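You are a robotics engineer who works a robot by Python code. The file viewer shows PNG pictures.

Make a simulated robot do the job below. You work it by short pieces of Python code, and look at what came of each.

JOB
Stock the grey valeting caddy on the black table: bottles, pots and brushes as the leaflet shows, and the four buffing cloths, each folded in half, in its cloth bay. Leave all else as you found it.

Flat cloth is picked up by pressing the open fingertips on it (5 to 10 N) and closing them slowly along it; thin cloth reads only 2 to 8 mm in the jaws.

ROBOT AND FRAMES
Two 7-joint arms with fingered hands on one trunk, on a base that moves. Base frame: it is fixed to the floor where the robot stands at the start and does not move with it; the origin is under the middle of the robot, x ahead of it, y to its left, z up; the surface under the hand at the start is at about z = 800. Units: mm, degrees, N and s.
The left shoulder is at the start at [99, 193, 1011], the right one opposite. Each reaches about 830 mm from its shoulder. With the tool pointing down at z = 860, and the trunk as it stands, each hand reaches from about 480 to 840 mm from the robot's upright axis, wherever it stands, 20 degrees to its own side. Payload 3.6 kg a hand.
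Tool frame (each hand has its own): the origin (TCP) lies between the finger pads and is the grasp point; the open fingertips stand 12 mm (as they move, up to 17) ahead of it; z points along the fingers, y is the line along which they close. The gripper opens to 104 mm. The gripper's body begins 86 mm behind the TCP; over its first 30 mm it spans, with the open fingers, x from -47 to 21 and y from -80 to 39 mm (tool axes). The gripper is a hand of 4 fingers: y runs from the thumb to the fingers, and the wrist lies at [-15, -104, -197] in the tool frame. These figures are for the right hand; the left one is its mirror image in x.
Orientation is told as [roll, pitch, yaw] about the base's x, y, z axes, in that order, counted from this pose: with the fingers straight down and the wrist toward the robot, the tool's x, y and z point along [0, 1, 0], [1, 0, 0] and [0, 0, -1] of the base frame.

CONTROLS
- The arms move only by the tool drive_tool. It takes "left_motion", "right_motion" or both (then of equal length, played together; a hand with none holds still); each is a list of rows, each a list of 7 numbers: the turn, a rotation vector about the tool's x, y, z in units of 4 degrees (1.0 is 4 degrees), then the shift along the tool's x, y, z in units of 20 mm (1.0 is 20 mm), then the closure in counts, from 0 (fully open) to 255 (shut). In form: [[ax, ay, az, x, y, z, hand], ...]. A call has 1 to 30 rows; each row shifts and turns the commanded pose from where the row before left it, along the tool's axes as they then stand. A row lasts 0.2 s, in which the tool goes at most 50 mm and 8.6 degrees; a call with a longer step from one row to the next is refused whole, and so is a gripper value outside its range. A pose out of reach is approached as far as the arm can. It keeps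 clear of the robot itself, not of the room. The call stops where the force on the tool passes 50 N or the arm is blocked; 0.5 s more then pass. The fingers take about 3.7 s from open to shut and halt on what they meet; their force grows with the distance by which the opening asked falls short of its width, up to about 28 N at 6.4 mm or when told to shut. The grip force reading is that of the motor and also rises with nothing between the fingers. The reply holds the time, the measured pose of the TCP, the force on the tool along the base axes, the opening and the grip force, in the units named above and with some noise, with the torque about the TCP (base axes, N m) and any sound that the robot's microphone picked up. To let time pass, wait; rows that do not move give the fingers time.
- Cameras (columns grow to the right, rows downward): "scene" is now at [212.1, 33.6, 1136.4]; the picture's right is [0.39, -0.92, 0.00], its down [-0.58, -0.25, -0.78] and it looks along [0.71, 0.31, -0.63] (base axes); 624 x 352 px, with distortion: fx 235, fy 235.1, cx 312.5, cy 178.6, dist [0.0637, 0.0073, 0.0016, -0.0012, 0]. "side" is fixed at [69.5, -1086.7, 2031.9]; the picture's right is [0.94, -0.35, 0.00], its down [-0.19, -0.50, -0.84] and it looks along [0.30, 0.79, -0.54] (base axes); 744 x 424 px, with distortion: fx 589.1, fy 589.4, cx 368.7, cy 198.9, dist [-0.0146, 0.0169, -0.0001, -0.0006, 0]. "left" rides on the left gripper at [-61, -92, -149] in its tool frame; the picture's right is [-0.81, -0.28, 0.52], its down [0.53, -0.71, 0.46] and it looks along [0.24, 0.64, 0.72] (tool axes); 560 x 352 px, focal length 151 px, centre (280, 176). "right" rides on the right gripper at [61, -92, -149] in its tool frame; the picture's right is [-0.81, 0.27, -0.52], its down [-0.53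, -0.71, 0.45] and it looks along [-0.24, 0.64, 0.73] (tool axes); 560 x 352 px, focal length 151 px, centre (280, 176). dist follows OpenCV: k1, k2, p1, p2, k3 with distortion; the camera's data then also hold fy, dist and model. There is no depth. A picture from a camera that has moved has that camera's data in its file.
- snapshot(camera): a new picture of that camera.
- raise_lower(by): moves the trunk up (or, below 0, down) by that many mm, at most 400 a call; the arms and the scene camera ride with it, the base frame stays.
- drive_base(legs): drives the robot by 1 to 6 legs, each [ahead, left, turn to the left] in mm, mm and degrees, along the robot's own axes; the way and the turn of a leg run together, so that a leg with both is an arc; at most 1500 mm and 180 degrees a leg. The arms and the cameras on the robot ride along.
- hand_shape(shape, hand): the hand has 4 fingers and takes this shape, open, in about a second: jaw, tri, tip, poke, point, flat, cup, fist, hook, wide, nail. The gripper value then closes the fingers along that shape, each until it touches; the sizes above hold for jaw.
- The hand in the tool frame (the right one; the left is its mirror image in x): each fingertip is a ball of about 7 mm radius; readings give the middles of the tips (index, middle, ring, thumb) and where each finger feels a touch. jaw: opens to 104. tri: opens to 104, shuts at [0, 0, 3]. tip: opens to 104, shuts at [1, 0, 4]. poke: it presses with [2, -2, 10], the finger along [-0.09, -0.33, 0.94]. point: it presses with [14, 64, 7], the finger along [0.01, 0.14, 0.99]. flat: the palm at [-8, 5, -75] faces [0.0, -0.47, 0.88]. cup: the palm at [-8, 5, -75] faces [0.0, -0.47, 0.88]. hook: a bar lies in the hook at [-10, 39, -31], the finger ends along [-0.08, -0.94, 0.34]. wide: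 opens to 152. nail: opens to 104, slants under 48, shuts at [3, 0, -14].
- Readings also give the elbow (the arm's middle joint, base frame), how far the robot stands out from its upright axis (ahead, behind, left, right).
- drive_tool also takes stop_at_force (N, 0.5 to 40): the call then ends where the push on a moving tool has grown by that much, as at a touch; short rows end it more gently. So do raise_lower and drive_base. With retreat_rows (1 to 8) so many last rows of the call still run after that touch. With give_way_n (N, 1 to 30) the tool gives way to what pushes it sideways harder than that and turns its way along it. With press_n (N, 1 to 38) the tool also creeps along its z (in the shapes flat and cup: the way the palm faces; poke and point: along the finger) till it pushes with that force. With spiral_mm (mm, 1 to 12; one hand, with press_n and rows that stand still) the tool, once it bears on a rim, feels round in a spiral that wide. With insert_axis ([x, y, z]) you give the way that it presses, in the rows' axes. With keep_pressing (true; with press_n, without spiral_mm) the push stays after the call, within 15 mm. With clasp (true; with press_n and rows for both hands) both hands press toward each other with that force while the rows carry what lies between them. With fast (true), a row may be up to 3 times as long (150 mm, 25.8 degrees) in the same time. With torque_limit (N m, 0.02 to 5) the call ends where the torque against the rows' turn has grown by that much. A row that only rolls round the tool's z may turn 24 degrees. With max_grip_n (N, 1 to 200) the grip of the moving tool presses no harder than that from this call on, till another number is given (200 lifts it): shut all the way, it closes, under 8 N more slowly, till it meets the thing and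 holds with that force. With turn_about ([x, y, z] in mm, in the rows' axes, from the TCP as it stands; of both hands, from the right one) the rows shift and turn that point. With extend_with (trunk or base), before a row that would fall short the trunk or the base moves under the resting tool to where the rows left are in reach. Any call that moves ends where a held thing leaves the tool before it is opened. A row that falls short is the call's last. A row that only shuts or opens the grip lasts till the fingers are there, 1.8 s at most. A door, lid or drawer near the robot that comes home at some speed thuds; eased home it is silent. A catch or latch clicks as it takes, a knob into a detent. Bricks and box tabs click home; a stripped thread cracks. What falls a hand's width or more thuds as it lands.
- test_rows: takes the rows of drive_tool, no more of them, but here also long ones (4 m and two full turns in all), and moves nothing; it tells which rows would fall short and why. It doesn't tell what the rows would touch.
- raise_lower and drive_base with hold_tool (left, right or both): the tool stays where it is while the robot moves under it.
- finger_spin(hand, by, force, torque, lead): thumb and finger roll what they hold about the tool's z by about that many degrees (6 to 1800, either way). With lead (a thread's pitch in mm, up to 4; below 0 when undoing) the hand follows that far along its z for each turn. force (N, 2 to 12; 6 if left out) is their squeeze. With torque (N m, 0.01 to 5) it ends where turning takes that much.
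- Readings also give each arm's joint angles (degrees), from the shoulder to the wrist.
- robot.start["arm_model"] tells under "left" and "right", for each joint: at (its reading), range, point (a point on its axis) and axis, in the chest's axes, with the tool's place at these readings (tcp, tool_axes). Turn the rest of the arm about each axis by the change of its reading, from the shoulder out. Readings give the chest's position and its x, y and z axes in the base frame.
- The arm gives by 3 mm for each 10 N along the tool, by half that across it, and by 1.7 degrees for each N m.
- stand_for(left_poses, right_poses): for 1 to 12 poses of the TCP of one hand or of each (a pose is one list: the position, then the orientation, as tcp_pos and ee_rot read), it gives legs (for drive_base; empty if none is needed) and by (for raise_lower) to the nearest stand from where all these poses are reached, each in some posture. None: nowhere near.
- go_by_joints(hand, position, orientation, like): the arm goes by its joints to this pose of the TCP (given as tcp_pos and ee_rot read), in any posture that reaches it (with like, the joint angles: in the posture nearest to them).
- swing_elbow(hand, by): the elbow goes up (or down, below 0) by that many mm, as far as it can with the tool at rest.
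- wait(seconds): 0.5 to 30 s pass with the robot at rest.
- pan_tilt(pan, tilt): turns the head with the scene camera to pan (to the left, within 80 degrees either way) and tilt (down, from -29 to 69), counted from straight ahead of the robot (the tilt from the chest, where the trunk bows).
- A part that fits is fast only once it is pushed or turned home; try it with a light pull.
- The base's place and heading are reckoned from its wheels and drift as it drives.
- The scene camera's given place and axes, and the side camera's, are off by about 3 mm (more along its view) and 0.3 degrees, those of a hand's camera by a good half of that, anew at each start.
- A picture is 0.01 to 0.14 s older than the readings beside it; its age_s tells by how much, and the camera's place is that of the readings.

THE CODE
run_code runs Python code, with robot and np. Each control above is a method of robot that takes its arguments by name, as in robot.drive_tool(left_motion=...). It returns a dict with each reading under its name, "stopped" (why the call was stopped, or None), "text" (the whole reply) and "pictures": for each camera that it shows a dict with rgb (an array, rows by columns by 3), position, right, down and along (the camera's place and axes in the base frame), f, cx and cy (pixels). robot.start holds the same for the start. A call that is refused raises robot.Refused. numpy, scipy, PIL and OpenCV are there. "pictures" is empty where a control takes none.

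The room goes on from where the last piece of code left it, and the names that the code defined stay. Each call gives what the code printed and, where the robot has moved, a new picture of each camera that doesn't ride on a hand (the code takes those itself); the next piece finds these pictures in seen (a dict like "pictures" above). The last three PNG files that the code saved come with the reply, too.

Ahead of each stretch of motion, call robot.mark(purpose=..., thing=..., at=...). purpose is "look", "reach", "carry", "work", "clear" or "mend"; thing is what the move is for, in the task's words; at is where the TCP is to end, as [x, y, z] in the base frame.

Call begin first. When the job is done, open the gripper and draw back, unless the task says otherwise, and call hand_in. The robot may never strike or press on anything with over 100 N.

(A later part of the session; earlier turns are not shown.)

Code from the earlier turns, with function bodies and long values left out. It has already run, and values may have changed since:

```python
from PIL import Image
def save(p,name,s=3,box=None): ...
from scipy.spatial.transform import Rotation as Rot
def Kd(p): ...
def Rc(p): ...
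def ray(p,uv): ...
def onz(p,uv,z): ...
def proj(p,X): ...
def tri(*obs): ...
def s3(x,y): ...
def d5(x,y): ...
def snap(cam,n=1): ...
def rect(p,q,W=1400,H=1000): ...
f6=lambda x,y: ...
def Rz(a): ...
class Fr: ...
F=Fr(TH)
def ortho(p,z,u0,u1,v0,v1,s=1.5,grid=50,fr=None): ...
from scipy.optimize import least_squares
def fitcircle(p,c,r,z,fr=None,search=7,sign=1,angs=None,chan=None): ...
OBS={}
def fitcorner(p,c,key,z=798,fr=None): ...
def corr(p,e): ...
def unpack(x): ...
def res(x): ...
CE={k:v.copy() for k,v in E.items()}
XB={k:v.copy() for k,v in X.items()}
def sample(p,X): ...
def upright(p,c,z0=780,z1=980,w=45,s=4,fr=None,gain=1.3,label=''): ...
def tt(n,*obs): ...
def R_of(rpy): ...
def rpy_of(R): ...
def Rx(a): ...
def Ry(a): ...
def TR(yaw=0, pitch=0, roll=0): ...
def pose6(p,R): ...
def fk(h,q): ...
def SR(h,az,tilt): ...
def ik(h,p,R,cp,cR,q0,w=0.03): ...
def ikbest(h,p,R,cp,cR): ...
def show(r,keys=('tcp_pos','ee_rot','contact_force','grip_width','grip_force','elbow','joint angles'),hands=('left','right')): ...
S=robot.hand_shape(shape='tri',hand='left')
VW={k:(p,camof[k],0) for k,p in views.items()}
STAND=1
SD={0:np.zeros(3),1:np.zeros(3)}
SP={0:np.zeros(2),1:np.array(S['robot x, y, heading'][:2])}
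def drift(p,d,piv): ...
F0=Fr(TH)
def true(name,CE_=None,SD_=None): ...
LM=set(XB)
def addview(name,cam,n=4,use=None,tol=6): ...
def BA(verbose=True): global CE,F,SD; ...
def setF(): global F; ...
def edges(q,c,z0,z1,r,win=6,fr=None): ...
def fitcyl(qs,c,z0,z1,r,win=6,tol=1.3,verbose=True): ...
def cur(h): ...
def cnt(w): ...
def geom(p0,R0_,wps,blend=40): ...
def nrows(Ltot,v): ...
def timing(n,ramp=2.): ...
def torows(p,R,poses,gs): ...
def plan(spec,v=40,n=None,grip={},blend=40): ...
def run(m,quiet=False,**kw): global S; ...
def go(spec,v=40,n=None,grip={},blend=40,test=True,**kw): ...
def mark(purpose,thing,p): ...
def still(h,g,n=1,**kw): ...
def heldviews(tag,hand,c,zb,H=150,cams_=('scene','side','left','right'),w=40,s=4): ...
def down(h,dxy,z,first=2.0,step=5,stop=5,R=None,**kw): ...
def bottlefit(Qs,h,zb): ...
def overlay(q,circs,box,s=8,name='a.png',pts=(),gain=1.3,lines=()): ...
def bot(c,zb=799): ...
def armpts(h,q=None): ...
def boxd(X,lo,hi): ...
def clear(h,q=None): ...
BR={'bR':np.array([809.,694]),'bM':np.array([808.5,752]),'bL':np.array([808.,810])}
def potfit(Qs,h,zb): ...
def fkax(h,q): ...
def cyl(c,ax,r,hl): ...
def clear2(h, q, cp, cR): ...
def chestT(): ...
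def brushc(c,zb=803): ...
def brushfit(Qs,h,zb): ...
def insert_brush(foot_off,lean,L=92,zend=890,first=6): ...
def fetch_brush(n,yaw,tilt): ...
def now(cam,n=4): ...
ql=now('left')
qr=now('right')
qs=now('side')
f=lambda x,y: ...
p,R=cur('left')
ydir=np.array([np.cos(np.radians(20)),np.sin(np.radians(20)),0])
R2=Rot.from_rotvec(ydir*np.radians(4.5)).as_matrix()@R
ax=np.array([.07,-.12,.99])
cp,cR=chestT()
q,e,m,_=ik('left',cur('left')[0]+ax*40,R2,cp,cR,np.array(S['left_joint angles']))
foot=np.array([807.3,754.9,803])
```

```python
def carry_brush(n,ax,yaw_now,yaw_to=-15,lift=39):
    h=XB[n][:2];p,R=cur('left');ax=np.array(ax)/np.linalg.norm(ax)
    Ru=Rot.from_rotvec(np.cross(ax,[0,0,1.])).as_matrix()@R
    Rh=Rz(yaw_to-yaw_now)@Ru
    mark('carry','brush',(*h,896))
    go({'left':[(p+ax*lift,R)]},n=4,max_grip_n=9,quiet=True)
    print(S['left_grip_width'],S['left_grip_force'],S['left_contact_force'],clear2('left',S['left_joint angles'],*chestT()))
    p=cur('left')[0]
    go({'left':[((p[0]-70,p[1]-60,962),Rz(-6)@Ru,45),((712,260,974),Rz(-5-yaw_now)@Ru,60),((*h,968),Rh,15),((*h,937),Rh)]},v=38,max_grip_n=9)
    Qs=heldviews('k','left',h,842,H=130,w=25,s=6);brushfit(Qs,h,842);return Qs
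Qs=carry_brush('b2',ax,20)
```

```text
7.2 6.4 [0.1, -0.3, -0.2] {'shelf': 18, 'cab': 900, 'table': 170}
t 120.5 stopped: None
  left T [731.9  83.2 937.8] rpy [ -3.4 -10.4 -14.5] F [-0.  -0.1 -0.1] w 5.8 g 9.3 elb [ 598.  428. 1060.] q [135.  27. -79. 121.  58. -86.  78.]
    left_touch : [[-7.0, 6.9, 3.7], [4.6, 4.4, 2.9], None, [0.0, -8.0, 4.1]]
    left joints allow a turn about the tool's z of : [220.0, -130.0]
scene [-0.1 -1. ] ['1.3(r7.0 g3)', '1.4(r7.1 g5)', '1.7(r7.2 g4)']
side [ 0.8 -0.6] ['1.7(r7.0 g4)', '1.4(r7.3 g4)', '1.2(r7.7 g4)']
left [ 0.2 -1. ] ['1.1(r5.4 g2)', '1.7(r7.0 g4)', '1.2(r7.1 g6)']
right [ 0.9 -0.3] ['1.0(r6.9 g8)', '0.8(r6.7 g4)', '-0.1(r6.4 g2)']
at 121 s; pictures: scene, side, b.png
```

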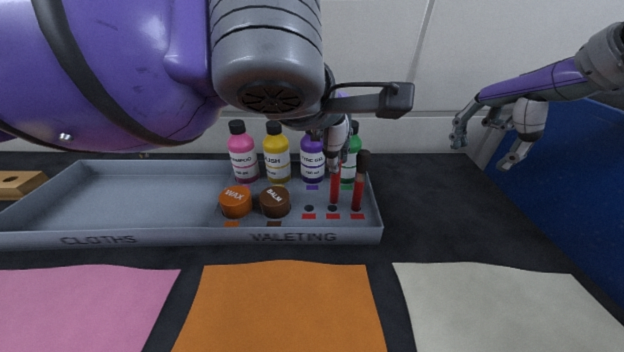

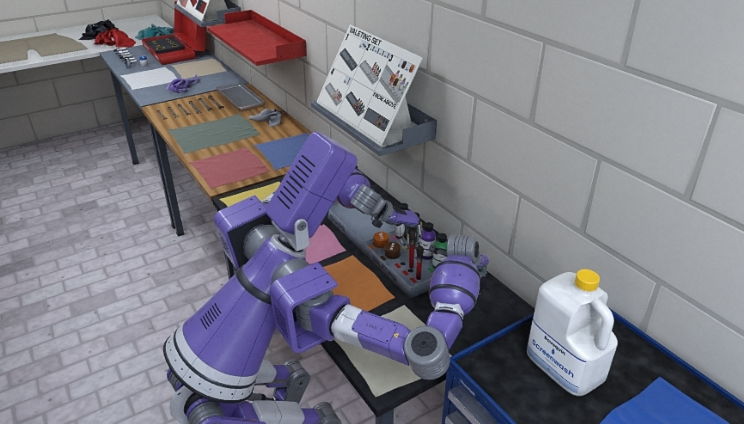

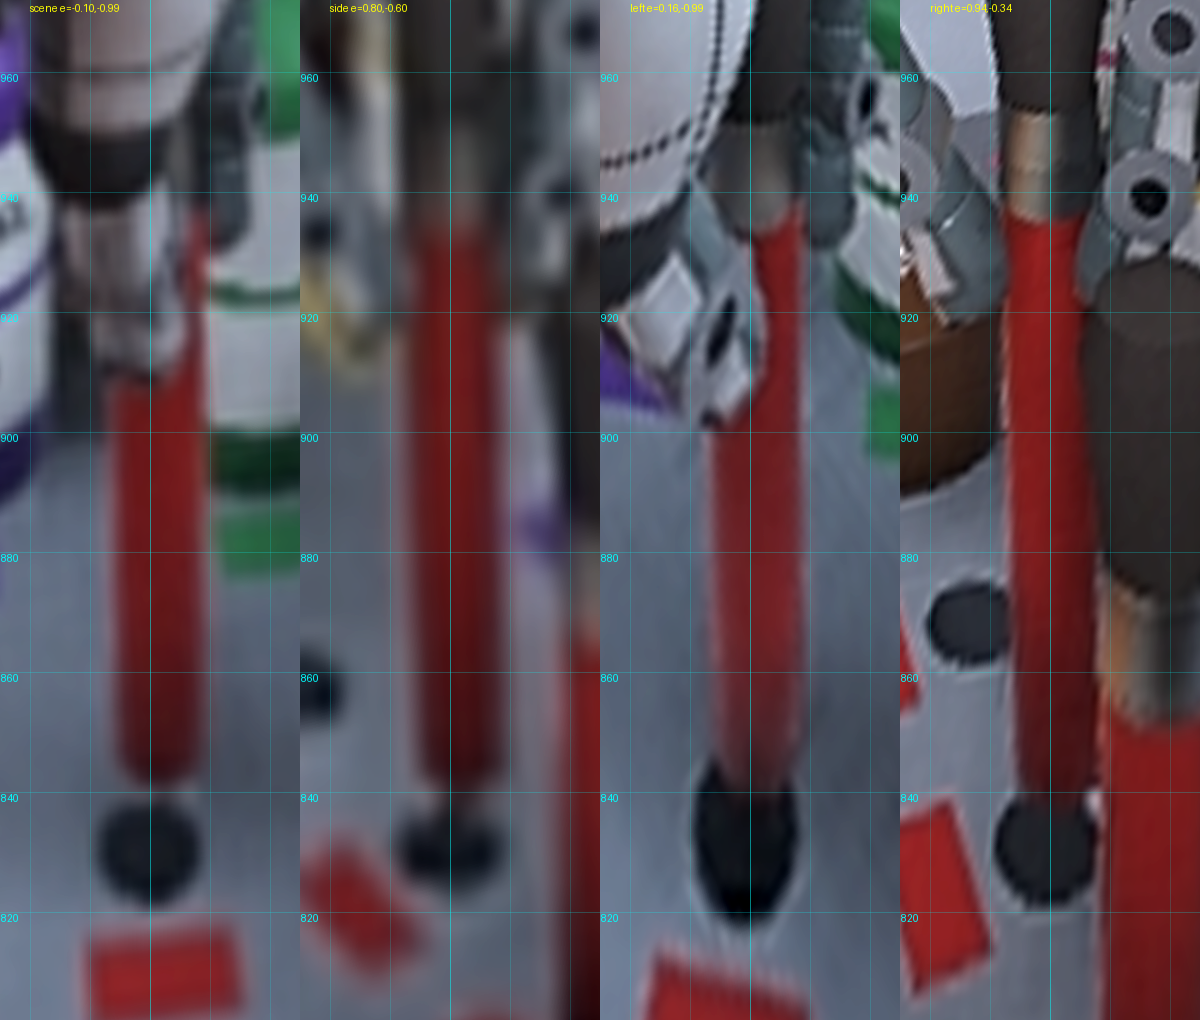

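```python
insert_brush((1.25,-1.55),(0.02,0.002))
```

```text
t 123.4 stopped: stopped in row 11 (left hand): the force on the tool changed by as much as was asked; the commanded pose now lies on the row's line, as far along as the tool got
  left T [731.8  85.3 895. ] rpy [ -3.7  -9.4 -14.5] F [ 0.1 -0.2  0.6] w 5.5 g 9.1 elb [ 598.  433. 1038.] q [131.  28. -83. 122.  53. -84.  81.]
    left_touch : [[-5.0, 6.7, 3.7], [5.5, 5.0, 2.8], None, [0.1, -7.7, 3.8]]
    left joints allow a turn about the tool's z of : [220.0, -110.0]
    stopped in row 11 (left hand) : the force on the tool changed by as much as was asked; the commanded pose now lies on the row's line, as far along as the tool got
at 123 s; pictures: scene, side
```

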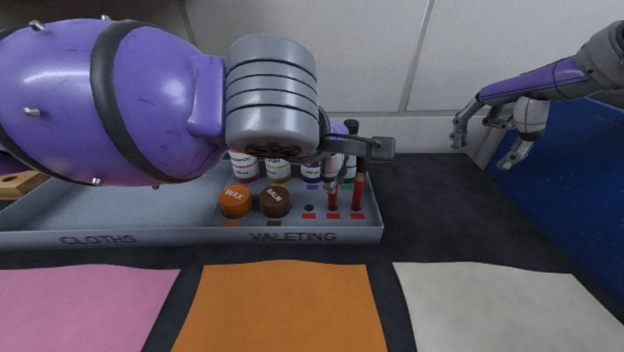

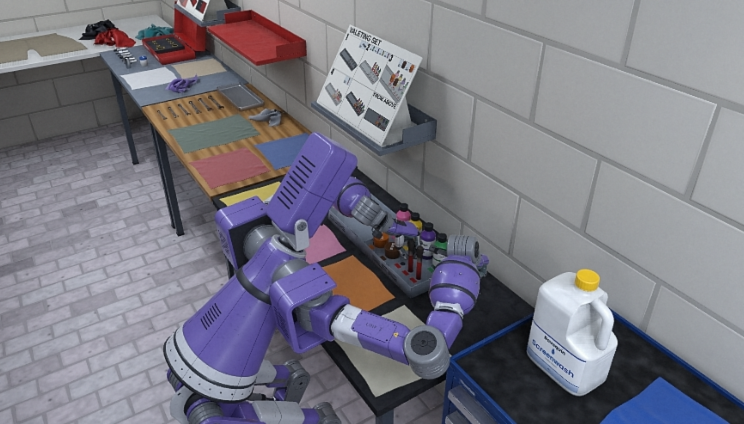

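```python
p,R=cur('left');c=BR['bL'];Rb=TR(34,-12);xd=Rb[:2,0]
mark('clear','brush',(p[0],p[1],972))
still('left',cnt(33),1,quiet=True,max_grip_n=9)
mark('reach','brush',(*c,897))
go({'left':[((p[0]-1,p[1],978),R,14),((715,p[1]+130,975),TR(-8,-9),50),((740,560,950),TR(18,-12),70),((*(c-xd*65),930),Rb,35),((*c,926),Rb)]},v=42,grip={'left':([0,.25,.4,1],[cnt(33),cnt(33),cnt(50),cnt(50)])})
print(clear2('left',S['left_joint angles'],*chestT()))
overlay(now('left'),brushc(c),(240,120,350,260),6,'a.png',gain=1.6)
```

```text
t 129.8 stopped: None
  left T [807.6 812.3 924.2] rpy [  0.1 -11.6  33.9] F [-0.  -0.2  0.2] w 47.3 g 0.1 elb [ 447.  590. 1030.] q [130.  69. -72.  44.  70. -56.   7.]
    left joints allow a turn about the tool's z of : [20.0, -60.0]
{'shelf': 30, 'cab': 893, 'table': 168}
at 130 s; pictures: scene, side, a.png
```

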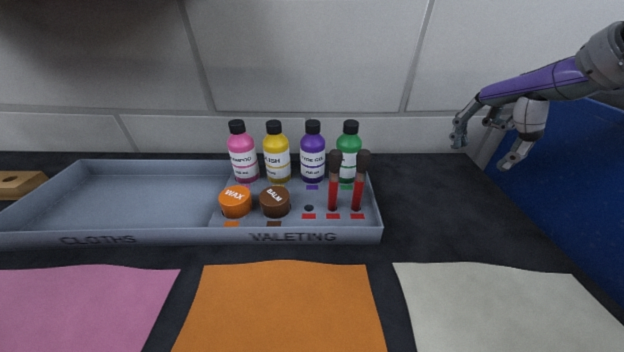

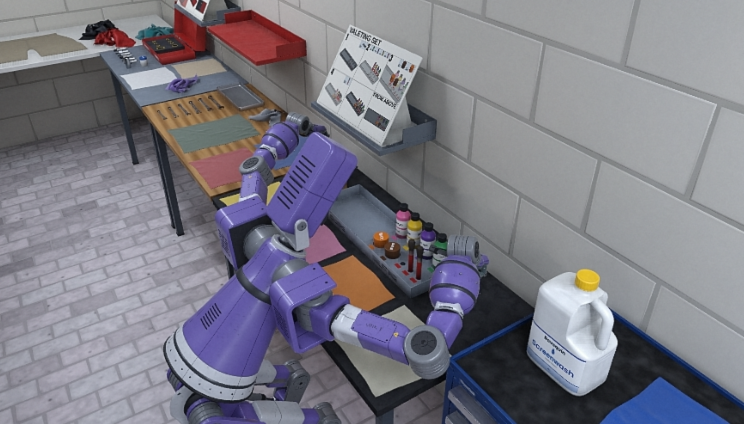

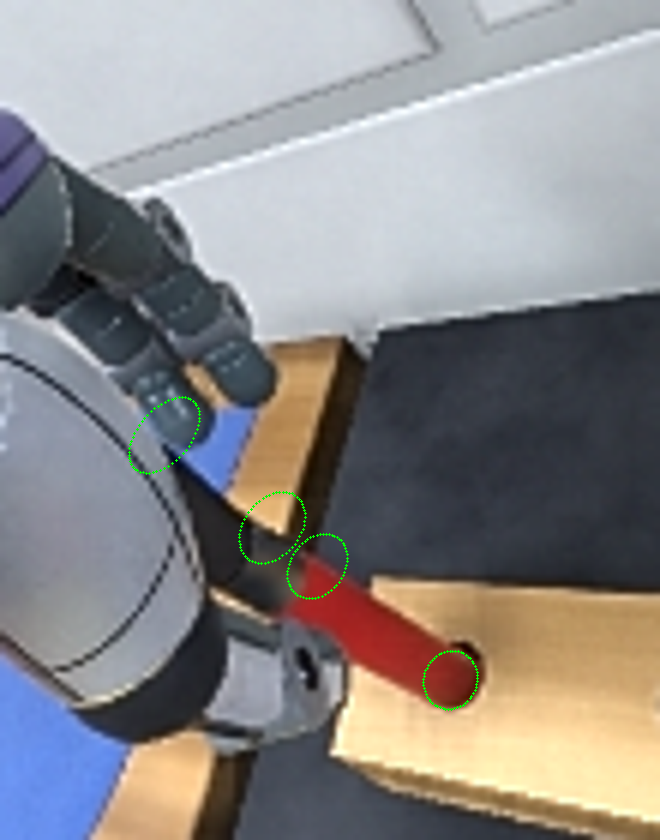

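```python
ql=now('left')
def axfit(q,base,pts):
    for nm,uv,z in pts: print(nm,F0.t(onz(q,f(*uv),z)))
axfit(ql,None,(('handle top',(283,584),897),('ferrule top',(232,556),914),('base',(449,682),831),('hole',(453,676),831)))
ax=np.array([-.06,.10,.993]);foot=np.array([809.5,810,803])
overlay(ql,[((foot+ax*s_)[:2],803+s_*ax[2],7.5) for s_ in(28,60,95,113,149)],(250,180,340,250),12,'a.png',gain=2.2)
```

```text
handle top [804.  819.8 897. ]
ferrule top [802.4 821.2 914. ]
base [807.7 811.7 831. ]
hole [809.4 810.9 831. ]
at 130 s; pictures: a.png
```

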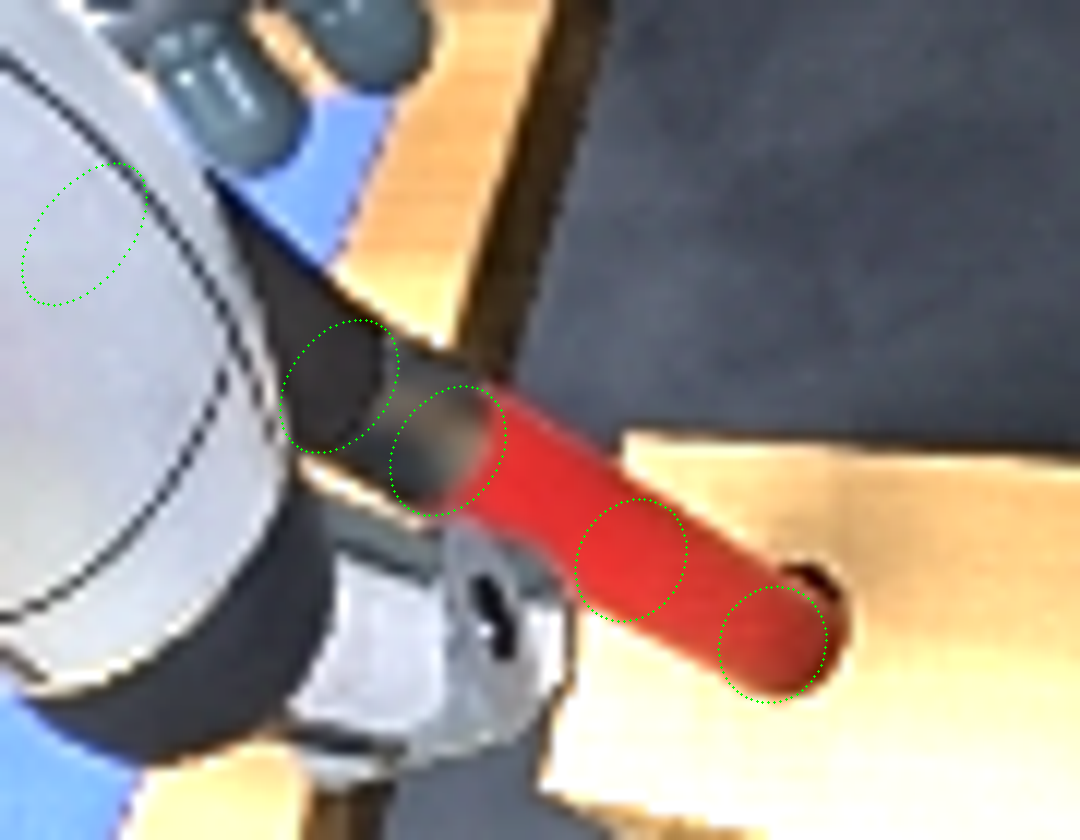

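```python
p,R=cur('left');ydir=np.array([np.cos(np.radians(34)),np.sin(np.radians(34)),0])
R2=Rot.from_rotvec(ydir*np.radians(-6.5)).as_matrix()@R;ax=np.array([-.055,.105,.993]);g=np.array([803.4,819.2,896.5])
go({'left':[(g+ax*26,R2,6),(g,R2)]},n=5,grip={'left':cnt(38)},quiet=True)
still('left',255,1,max_grip_n=9)
print(S['left_fingertips'],clear2('left',S['left_joint angles'],*chestT()))
overlay(now('left'),[((g+ax*(s_-94))[:2]+[1.2,.7],803+s_*ax[2],7.5) for s_ in(28,95,113,149)],(240,120,350,260),6,'a.png',gain=1.6)
```

```text
t 133.2 stopped: None
  left T [803.9 818.9 897.1] rpy [ -6.5 -11.5  35.2] F [-0.3 -0.3  0.3] w 6.1 g 6.6 elb [ 443.  591. 1018.] q [125.  70. -69.  40.  79. -52.   3.]
    left_mean force : [-0.09, -0.17, 0.46]
    left_touch : [[-8.0, 6.0, 3.7], [3.3, 5.5, 3.1], None, [-0.9, -7.4, 3.5]]
    right_mean force : [-0.12, -0.08, 0.35]
    left joints allow a turn about the tool's z of : [10.0, -60.0]
[[-8.9, 10.6, 4.6], [8.5, 8.0, 3.6], [25.1, -6.9, -59.8], [-0.2, -13.9, 2.2]] {'shelf': 56, 'cab': 895, 'table': 156}
at 133 s; pictures: scene, side, a.png
```

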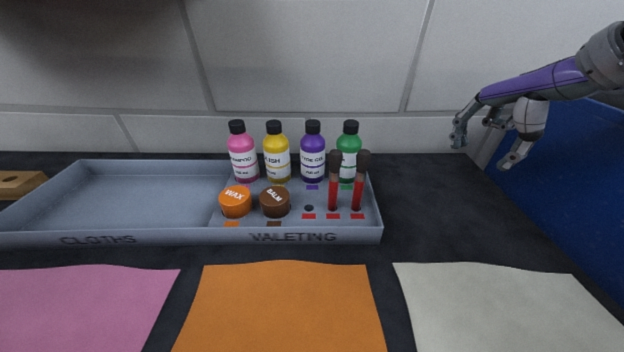

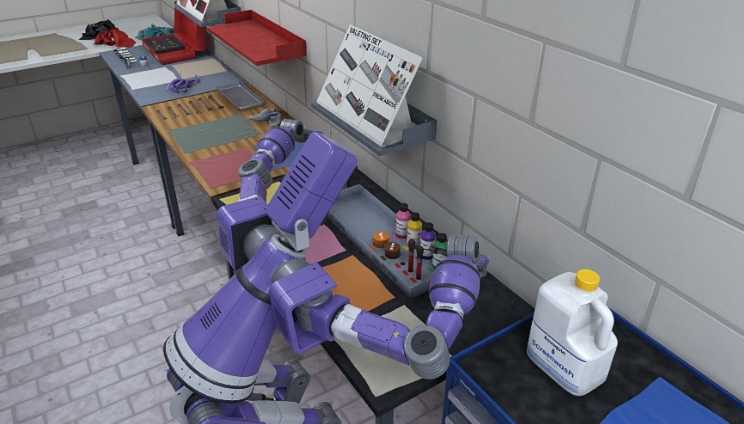

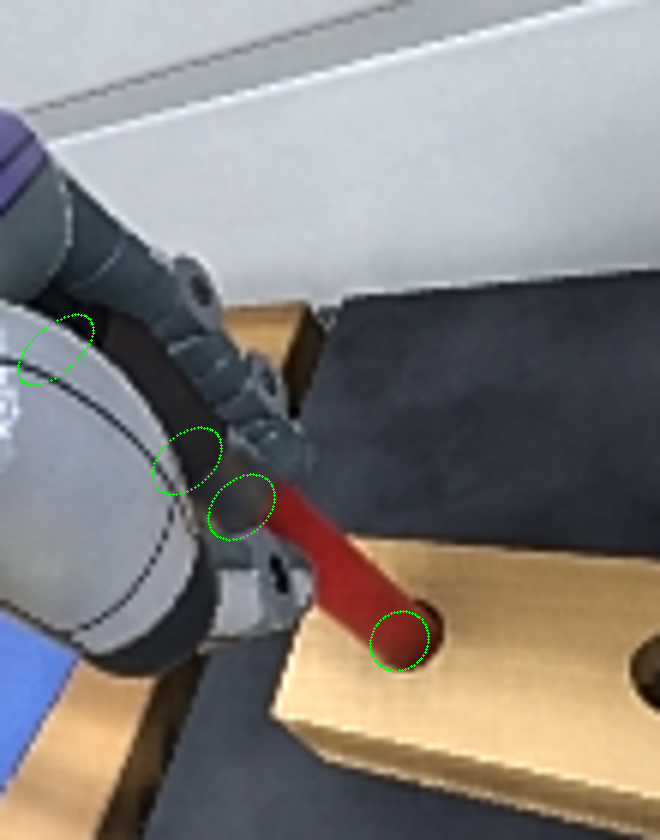

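```python
Qs=carry_brush('b1',ax,34)
```

```text
5.2 6.2 [-0.1, -0.1, -0.2] {'shelf': 35, 'cab': 889, 'table': 174}
t 139.4 stopped: None
  left T [735.2 125.1 936.4] rpy [  0.5 -12.4 -15. ] F [ 0.   0.  -0.1] w 4.6 g 6.8 elb [ 583.  460. 1053.] q [134.  34. -78. 125.  56. -87.  74.]
    left_touch : [[-7.4, 6.7, 4.1], [3.2, 2.7, 1.7], None, [-0.9, -7.3, 3.8]]
    left joints allow a turn about the tool's z of : [220.0, -120.0]
scene [ 0. -1.] ['0.1(r0.6 g2)', '6.5(r7.0 g4)', '5.9(r8.2 g3)']
side [ 0.8 -0.6] ['-4.3(r8.6 g2)', '2.9(r11.6 g2)', '0.1(r0.6 g3)']
left [ 0.2 -1. ] ['-2.7(r5.8 g1)', '0.4(r0.9 g3)', '6.0(r7.1 g5)']
right [ 1.  -0.3] ['-0.5(r3.4 g1)', '2.3(r2.8 g4)', '1.4(r3.1 g3)']
at 139 s; pictures: scene, side, b.png
```

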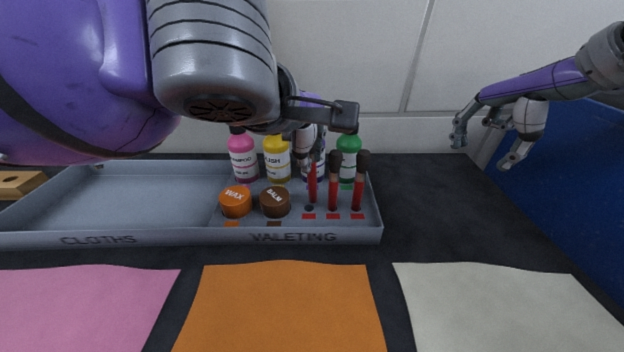

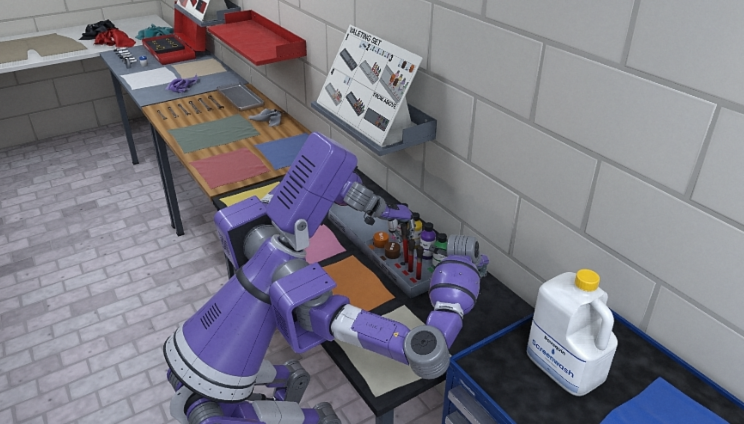

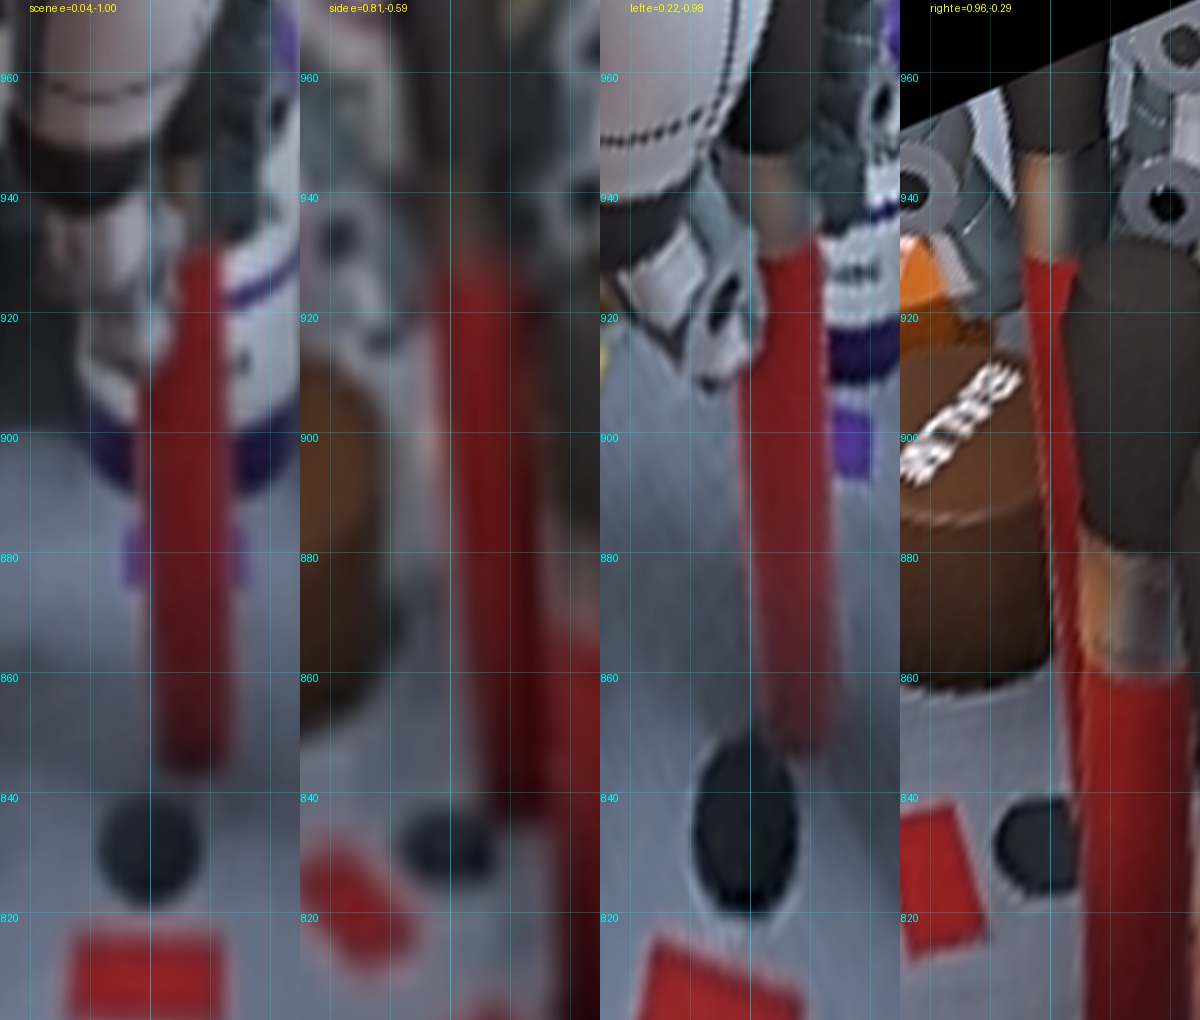

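```python
def up2X(q,c,px,py,z1,w,s):
    C=F0.b([c[0],c[1],0]); d=C-np.array(q['position']); d[2]=0; d/=np.linalg.norm(d); e=np.array([d[1],-d[0],0])
    return C+(px/s-w)*e+np.array([0,0,z1-py/s])
def linefit(Qs,c,obs,z1=972,w=25,s=6,zf=843):
    rays=[]
    for i,(k,q) in enumerate(Qs.items()):
        for px,py in obs.get(k,[]):
            X=F0.t(up2X(q,c,px-300*i,py,z1,w,s));o=F0.t(q['position']);rays.append((o,(X-o)/np.linalg.norm(X-o)))
    def r(x):
        a=np.array([x[2],x[3],-1]);P=np.array([c[0]+x[0],c[1]+x[1],zf]);return [np.dot(P-o,np.cross(a,d))/np.linalg.norm(np.cross(a,d)) for o,d in rays]
    s_=least_squares(r,np.zeros(4));print(s_.x*[1,1,100,100],s_.fun);return s_.x
h=XB['b1'][:2]
x=linefit(Qs,h,{'scene':[(194,740),(189,560),(181,300)],'side':[(478,300),(495,530),(516,760)],'left':[(783,340),(792,540),(800,700)],'right':[(1067,270),(1105,670)]})
p,R=cur('left');ax=np.array([x[2],x[3],-1.]);ax/=np.linalg.norm(ax);Rc_=Rot.from_rotvec(np.cross(ax,[0,0,-1.])).as_matrix()
foot=np.array([h[0]+x[0],h[1]+x[1],841]);p2=np.array([*h,837])-Rc_@(foot-p);print(p,p2)
go({'left':[(p2,Rc_@R)]},n=3)
Qs=heldviews('k','left',h,842,H=130,w=25,s=6);brushfit(Qs,h,838)
```

```text
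[ 8.9 -7.1  8.5 -2.6] [-0.1 -0.1 -0.1 -0.2  0.3  0.1  0.1  0.1 -0.   0.  -0.3]
[735.2 125.1 936.4] [734.5 129.7 932.7]
t 140.5 stopped: None
  left T [734.5 129.1 932.7] rpy [  0.6  -7.5 -15.1] F [-0.1 -0.1 -0.1] w 5.5 g 6.5 elb [ 585.  457. 1054.] q [134.  33. -77. 122.  61. -88.  71.]
    left_touch : [[-7.4, 7.4, 4.0], [3.2, 2.9, 1.7], None, [-1.8, -8.5, 4.4]]
    left joints allow a turn about the tool's z of : [210.0, -130.0]
scene [ 0. -1.] ['1.3(r6.2 g2)', '1.1(r7.0 g4)', '1.2(r7.5 g4)']
side [ 0.8 -0.6] ['3.7(r7.8 g3)', '0.1(r11.0 g3)', '-0.1(r10.8 g3)']
left [ 0.2 -1. ] ['2.4(r6.7 g2)', '-0.0(r7.1 g4)', '1.0(r6.9 g5)']
right [ 1.  -0.3] ['0.6(r4.5 g7)', '-0.2(r5.1 g9)', '-0.5(r5.4 g4)']
at 140 s; pictures: scene, side, b.png
```

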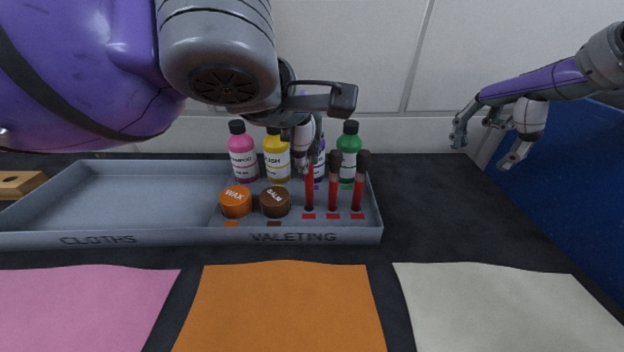

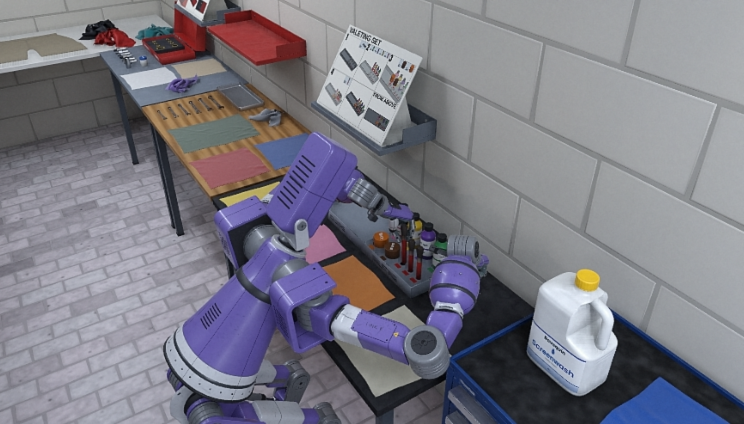

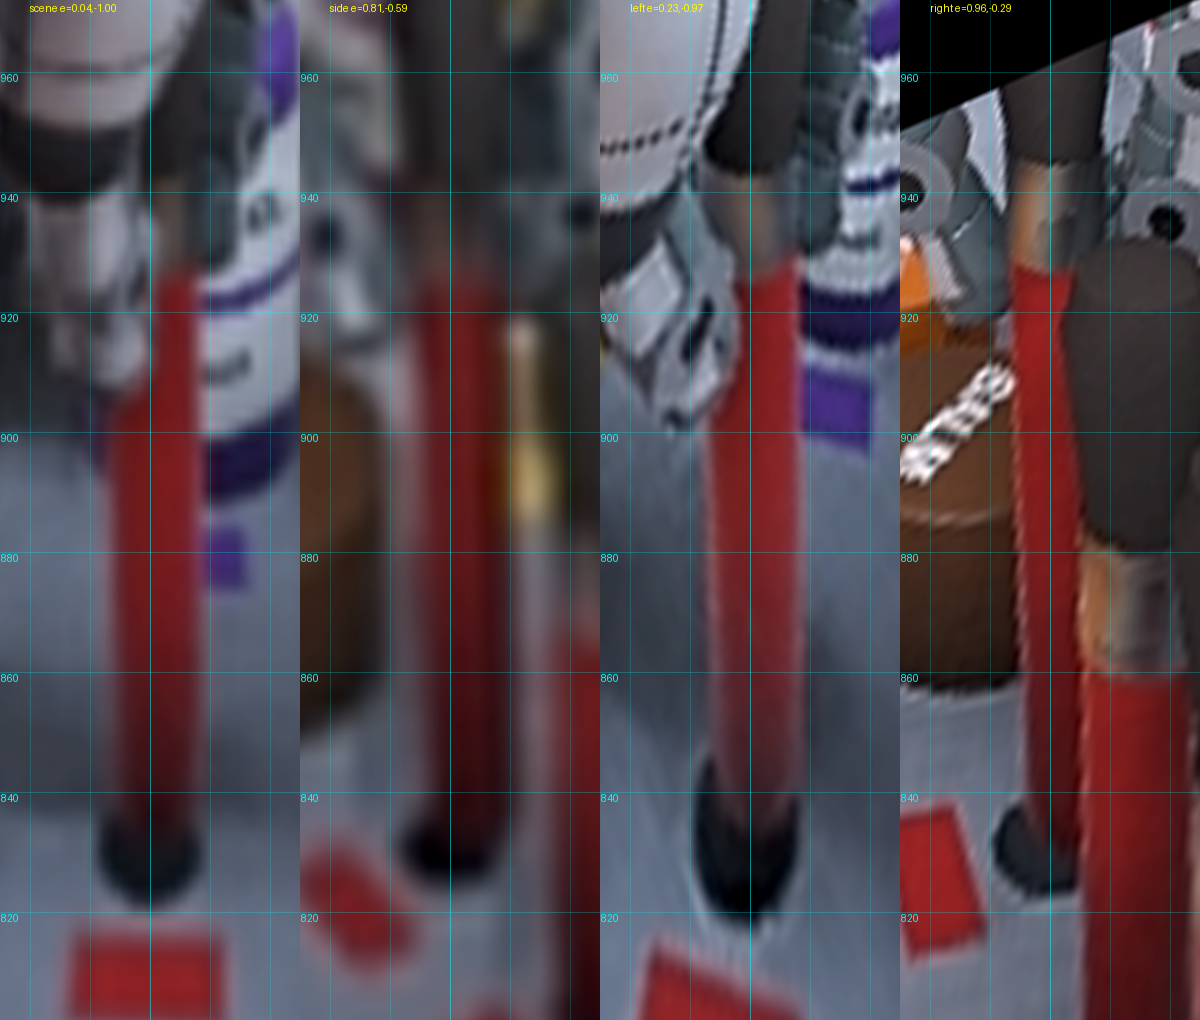

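```python
insert_brush((3.4,-1.4),(0.025,0.0),L=97,zend=894,first=2)
```

```text
t 143.1 stopped: stopped in row 10 (left hand): the force on the tool changed by as much as was asked; the commanded pose now lies on the row's line, as far along as the tool got
  left T [734.  130.7 899.2] rpy [  0.2  -6.1 -15. ] F [-0.2  0.   0.6] w 7.0 g 8.0 elb [ 585.  460. 1034.] q [130.  34. -79. 123.  58. -86.  72.]
    left_touch : [[-7.5, 6.5, 3.3], [3.7, 2.3, 1.7], None, [-1.1, -8.0, 3.3]]
    left joints allow a turn about the tool's z of : [220.0, -140.0]
    stopped in row 10 (left hand) : the force on the tool changed by as much as was asked; the commanded pose now lies on the row's line, as far along as the tool got
at 143 s; pictures: scene, side
```

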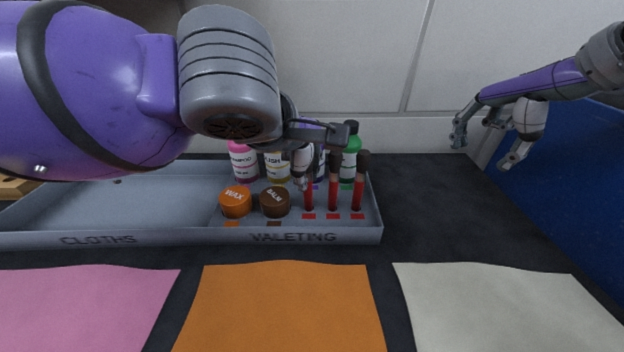

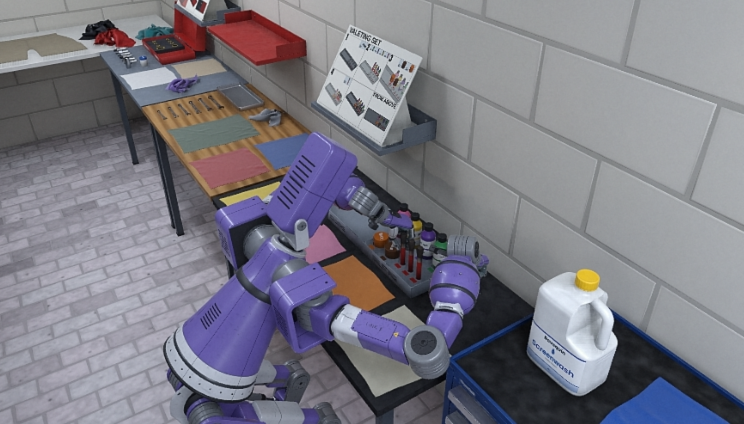

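```python
cp,cR=chestT();base=F.t([*S['robot x, y, heading'][:2],0]);print(base,cp,S['trunk travel left (down, up)'])
def chk(st,vc,u,z,tilt,half=98):
    c=cp-base+np.array([*st,0]);o=[]
    for h,sg,q0 in(('left',1,[130,50,-79,110,65,-70,50]),('right',-1,[128,50,-82,110,-110,65,-125])):
        q,e,m,pts=ik(h,[u,vc+sg*half,z],TR(0,-tilt),c,cR,np.array(q0,float));print('  ',st,vc,u,h,q.round(),'e%.0f m%.0f'%(e,m),'elb',pts[3].round(),clear2(h,q,c,cR))
for st,vcs in(((60,320),(447,160)),((60,447),(447,)),((60,0),(-130,))):
    for vc in vcs: chk(st,vc,513,811,2)
    if st[1]>200: chk(st,452,855,900,25);chk(st,452,755,830,25)
L=[pose6((513,447+98,811),TR(0,-2)),pose6((855,452+98,900),TR(0,-25)),pose6((755,452+98,830),TR(0,-25))];Rr=[pose6((513,447-98,811),TR(0,-2)),pose6((855,452-98,900),TR(0,-25)),pose6((755,452-98,830),TR(0,-25))]
print(robot.stand_for(left_poses=L,right_poses=Rr)['text'])
print(robot.stand_for(left_poses=L+[pose6((513,160+98,811),TR(0,-2))],right_poses=Rr+[pose6((513,160-98,811),TR(0,-2))])['text'])
```

```text
[217.5 112.3   0. ] [ 299.3  113.8 1026.1] [-241.0, 295.0]
   (60, 320) 447 513 left [121.  76. -85. 142.  51. -75.  71.] e0 m2 elb [ 257.  811. 1004.] {'shelf': 317, 'cab': 877, 'table': 122}
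   (60, 320) 447 513 right [ 126.   20.  -91.  128. -129.  101.  -76.] e0 m14 elb [ 464.   51. 1007.] {'shelf': 296, 'cab': 354, 'table': 122}
   (60, 320) 160 513 left [ 123.   12.  -88.  121.   49. -104.  103.] e0 m11 elb [465. 555. 992.] {'shelf': 260, 'cab': 592, 'table': 122}
   (60, 320) 160 513 right [ 122.   85.  -87.  141. -126.   69. -116.] e0 m3 elb [ 220. -178. 1011.] {'shelf': 395, 'cab': 271, 'table': 122}
   (60, 320) 452 855 left [125.  38. -82.  70.  46. -45.  46.] e0 m45 elb [ 416.  688. 1007.] {'shelf': 68, 'cab': 869, 'table': 145}
   (60, 320) 452 855 right [ 130.    5.  -92.   56. -142.   57. -111.] e0 m22 elb [ 473.  133. 1031.] {'shelf': 71, 'cab': 438, 'table': 166}
   (60, 320) 452 755 left [113.  54. -80. 101.  28. -52.  65.] e0 m43 elb [355. 751. 968.] {'shelf': 188, 'cab': 872, 'table': 96}
   (60, 320) 452 755 right [ 122.   17.  -91.   89. -157.   74.  -95.] e0 m7 elb [467.  72. 983.] {'shelf': 192, 'cab': 373, 'table': 96}
   (60, 447) 447 513 left [121.  46. -86. 140.  48. -95.  90.] e0 m4 elb [389. 849. 990.] {'shelf': 318, 'cab': 885, 'table': 122}
   (60, 447) 447 513 right [ 123.   48.  -88.  141. -131.   93.  -88.] e0 m3 elb [ 391.   45. 1000.] {'shelf': 320, 'cab': 359, 'table': 122}
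   (60, 447) 452 855 left [126.  24. -84.  69.  37. -54.  60.] e0 m44 elb [ 451.  745. 1012.] {'shelf': 69, 'cab': 871, 'table': 150}
   (60, 447) 452 855 right [ 128.   25.  -88.   71. -142.   54. -117.] e0 m22 elb [ 456.  153. 1020.] {'shelf': 69, 'cab': 457, 'table': 158}
   (60, 447) 452 755 left [116.  36. -83. 100.  22. -66.  75.] e0 m44 elb [417. 806. 963.] {'shelf': 190, 'cab': 877, 'table': 96}
   (60, 447) 452 755 right [ 118.   37.  -87.  101. -157.   67. -102.] e0 m7 elb [425.  93. 973.] {'shelf': 190, 'cab': 398, 'table': 96}
   (60, 0) -130 513 left [ 123.   18.  -88.  126.   49. -103.  102.] e0 m12 elb [459. 266. 991.] {'shelf': 268, 'cab': 308, 'table': 122}
   (60, 0) -130 513 right [ 122.   79.  -87.  143. -128.   74. -110.] e0 m1 elb [ 252. -491. 1008.] {'shelf': 609, 'cab': 89, 'table': 122}
legs: [[75.0, 75.0, 0.0], [0.0, 0.0, 15.0]]
by: 200.0
legs: [[0.0, 225.0, 0.0]]
by: 200.0
at 143 s; pictures: scene, side
```

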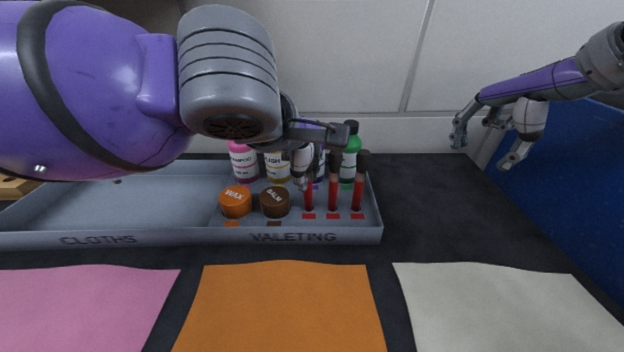

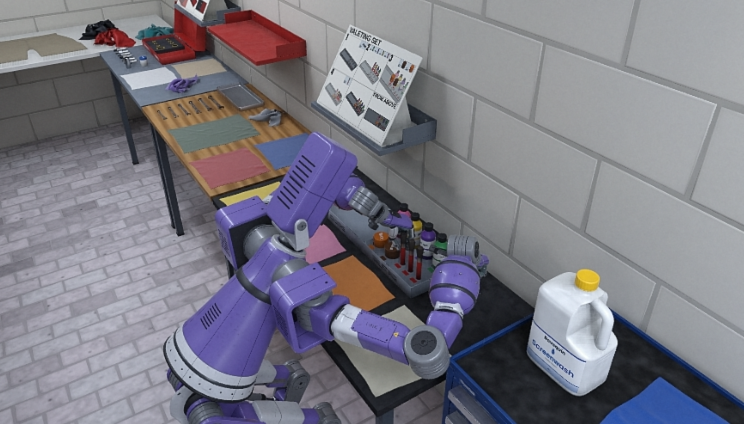

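```python
p,R=cur('left');HALF=98
mark('clear','brush',(p[0],p[1],985))
still('left',cnt(33),1,quiet=True,max_grip_n=9)
go({'left':[((p[0]-1,p[1],984),R,14),((715,112+HALF,988),TR(0.6,-2))],'right':[((750,-120,988),TR(15),40),((715,112-HALF,988),TR(0.6,-2))]},v=35)
mark('reach','pink cloth',(513,447+HALF,811))
S=robot.drive_base(legs=[[-199,337,0]]);show(S)
S=robot.hand_shape(shape='jaw',hand='left');S=robot.hand_shape(shape='jaw',hand='right');GR={'left':0.,'right':0.}
print(S['robot x, y, heading'],S['chest position'])
STAND=2;SD[2]=SD[1].copy();SP[2]=np.array(S['robot x, y, heading'][:2])
LM-= {'pink','yellow','purple','green','orange','brown','b1','b2','b3'}
addview('s8','scene',tol=14);addview('l8','left',tol=14);addview('r8','right',tol=14)
save(VW['s8'][0],'a.png',2.5)
```

```text
t 146.7 stopped: None
  left T [714.  210.2 988.3] rpy [-0.  -2.3  0.6] F [-0.1 -0.2  0. ] w 33.3 g 0.0 elb [ 556.  493. 1081.] q [ 140.   41.  -70.  122.   74. -102.   76.]
  right T [715.2  13.3 987.5] rpy [-0.3 -2.   0.5] F [-0.4 -0.2  0. ] w 55.7 g 0.0 elb [ 550. -273. 1096.] q [ 145.   44.  -76.  122. -103.   98. -104.]
    left joints allow a turn about the tool's z of : [200.0, -110.0]
    right joints allow a turn about the tool's z of : [100.0, -50.0]
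t 150.0 stopped: None
  left T [504.1 538.7 988.2] rpy [ 0.  -2.3 -0. ] F [-0.3  0.2  0. ] w 33.3 g 0.1 elb [ 349.  822. 1081.] q [ 140.   41.  -70.  122.   74. -102.   76.]
  right T [503.1 342.  987.9] rpy [-0.3 -2.  -0. ] F [-0.6 -0.4  0.1] w 55.7 g 0.0 elb [ 336.   57. 1096.] q [ 145.   44.  -76.  122. -103.   98. -104.]
[-87.2, 437.8, 12.0] [-4.4, 454.7, 1025.8]
s8 [('OFL', [0.3, -2.7]), ('OFR', [-1.8, -2.4]), ('ONL', [-0.5, -2.2]), ('PFL', [1.1, -3.5]), ('PFR', [0.2, -3.6]), ('PNR', [-0.2, -2.5]), ('WFL', [-1.2, -2.6]), ('YFL', [2.0, -4.0]), ('YFR', [0.4, -3.0])]
l8 [('OFL', [1.3, -2.6]), ('PFL', [3.4, -2.3]), ('PFR', [1.8, -2.7]), ('PNR', [0.7, -1.5]), ('YFL', [5.0, -2.1])]
r8 [('OFL', [-0.7, -3.3]), ('OFR', [-1.5, -3.6]), ('ONL', [-1.0, -3.2]), ('PFL', [0.6, -4.1]), ('PFR', [0.0, -3.3]), ('PNR', [-0.5, -3.0]), ('YFR', [0.4, -3.5])]
at 152 s; pictures: scene, side, a.png
```

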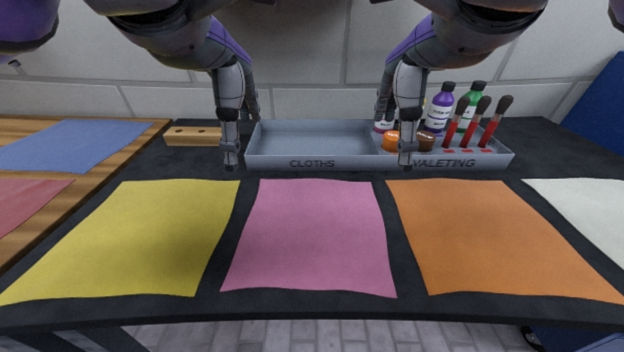

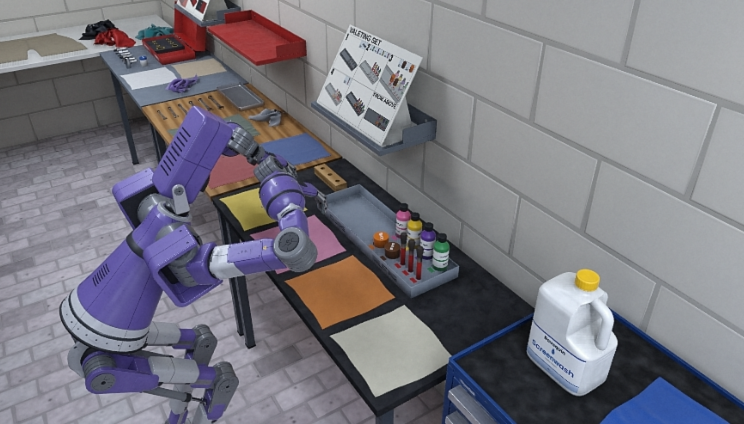

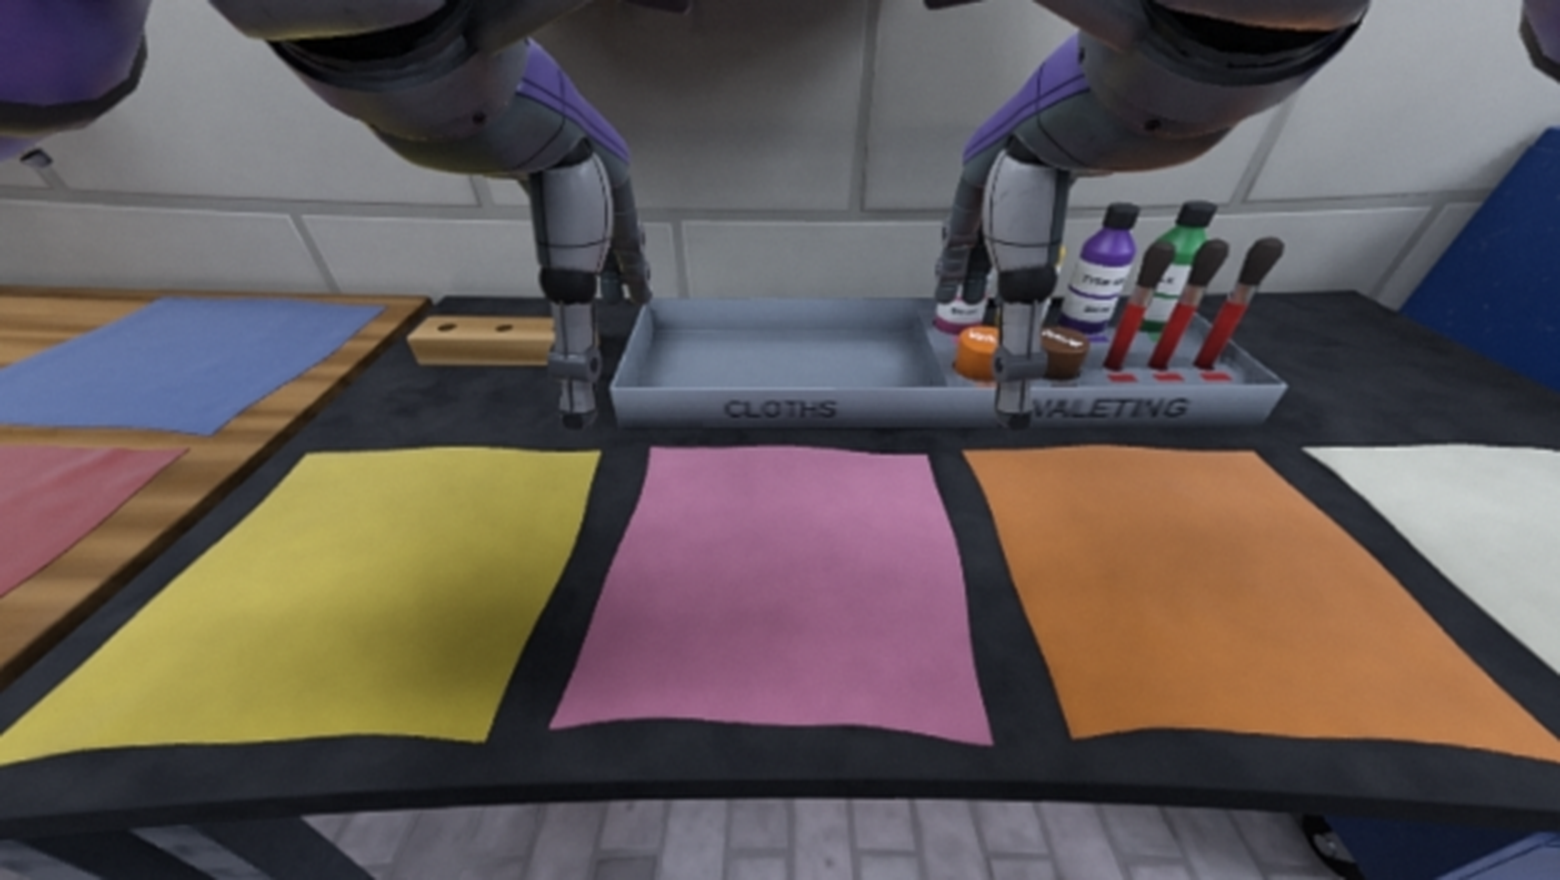

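```python
def localize(name):
    global SD
    L=[(n,uv) for (k,n),uv in OBS.items() if k==name];p,c,st=VW[name];q=corr(p,CE[c])
    s_=least_squares(lambda d:(proj(drift(q,d,SP[st]),F0.b([XB[n] for n,_ in L]))-np.array([uv for _,uv in L])).ravel(),SD[st],loss='soft_l1',f_scale=.4)
    SD[st]=s_.x;setF();print(SD[st],np.std(s_.fun))
localize('s8');show(S);print(F.t([*S['robot x, y, heading'][:2],0]))
q=true('s8')
ortho(q,799,360,680,280,620,4,grid=20,fr=F0).save('a.png')
ortho(q,842,650,900,250,650,3.5,grid=20,fr=F0).save('b.png')
save(VW['l8'][0],'c.png',2.5)
```

```text
[ 2.5 -0.6  0.1] 0.20150449425398642
t 151.8 stopped: None
  left T [503.1 540.1 988.4] rpy [-0.  -2.3  0.2] F [-0.3  0.1  0. ] w 103.5 g 0.1 elb [ 346.  822. 1081.] q [ 140.   41.  -70.  122.   74. -102.   76.]
  right T [502.7 343.5 987.8] rpy [-0.3 -2.   0.3] F [-0.1 -0.7  0.3] w 100.9 g 0.0 elb [ 336.   58. 1096.] q [ 145.   44.  -76.  122. -103.   98. -104.]
[  3.4 445.4   0. ]
at 152 s; pictures: a.png, b.png, c.png
```

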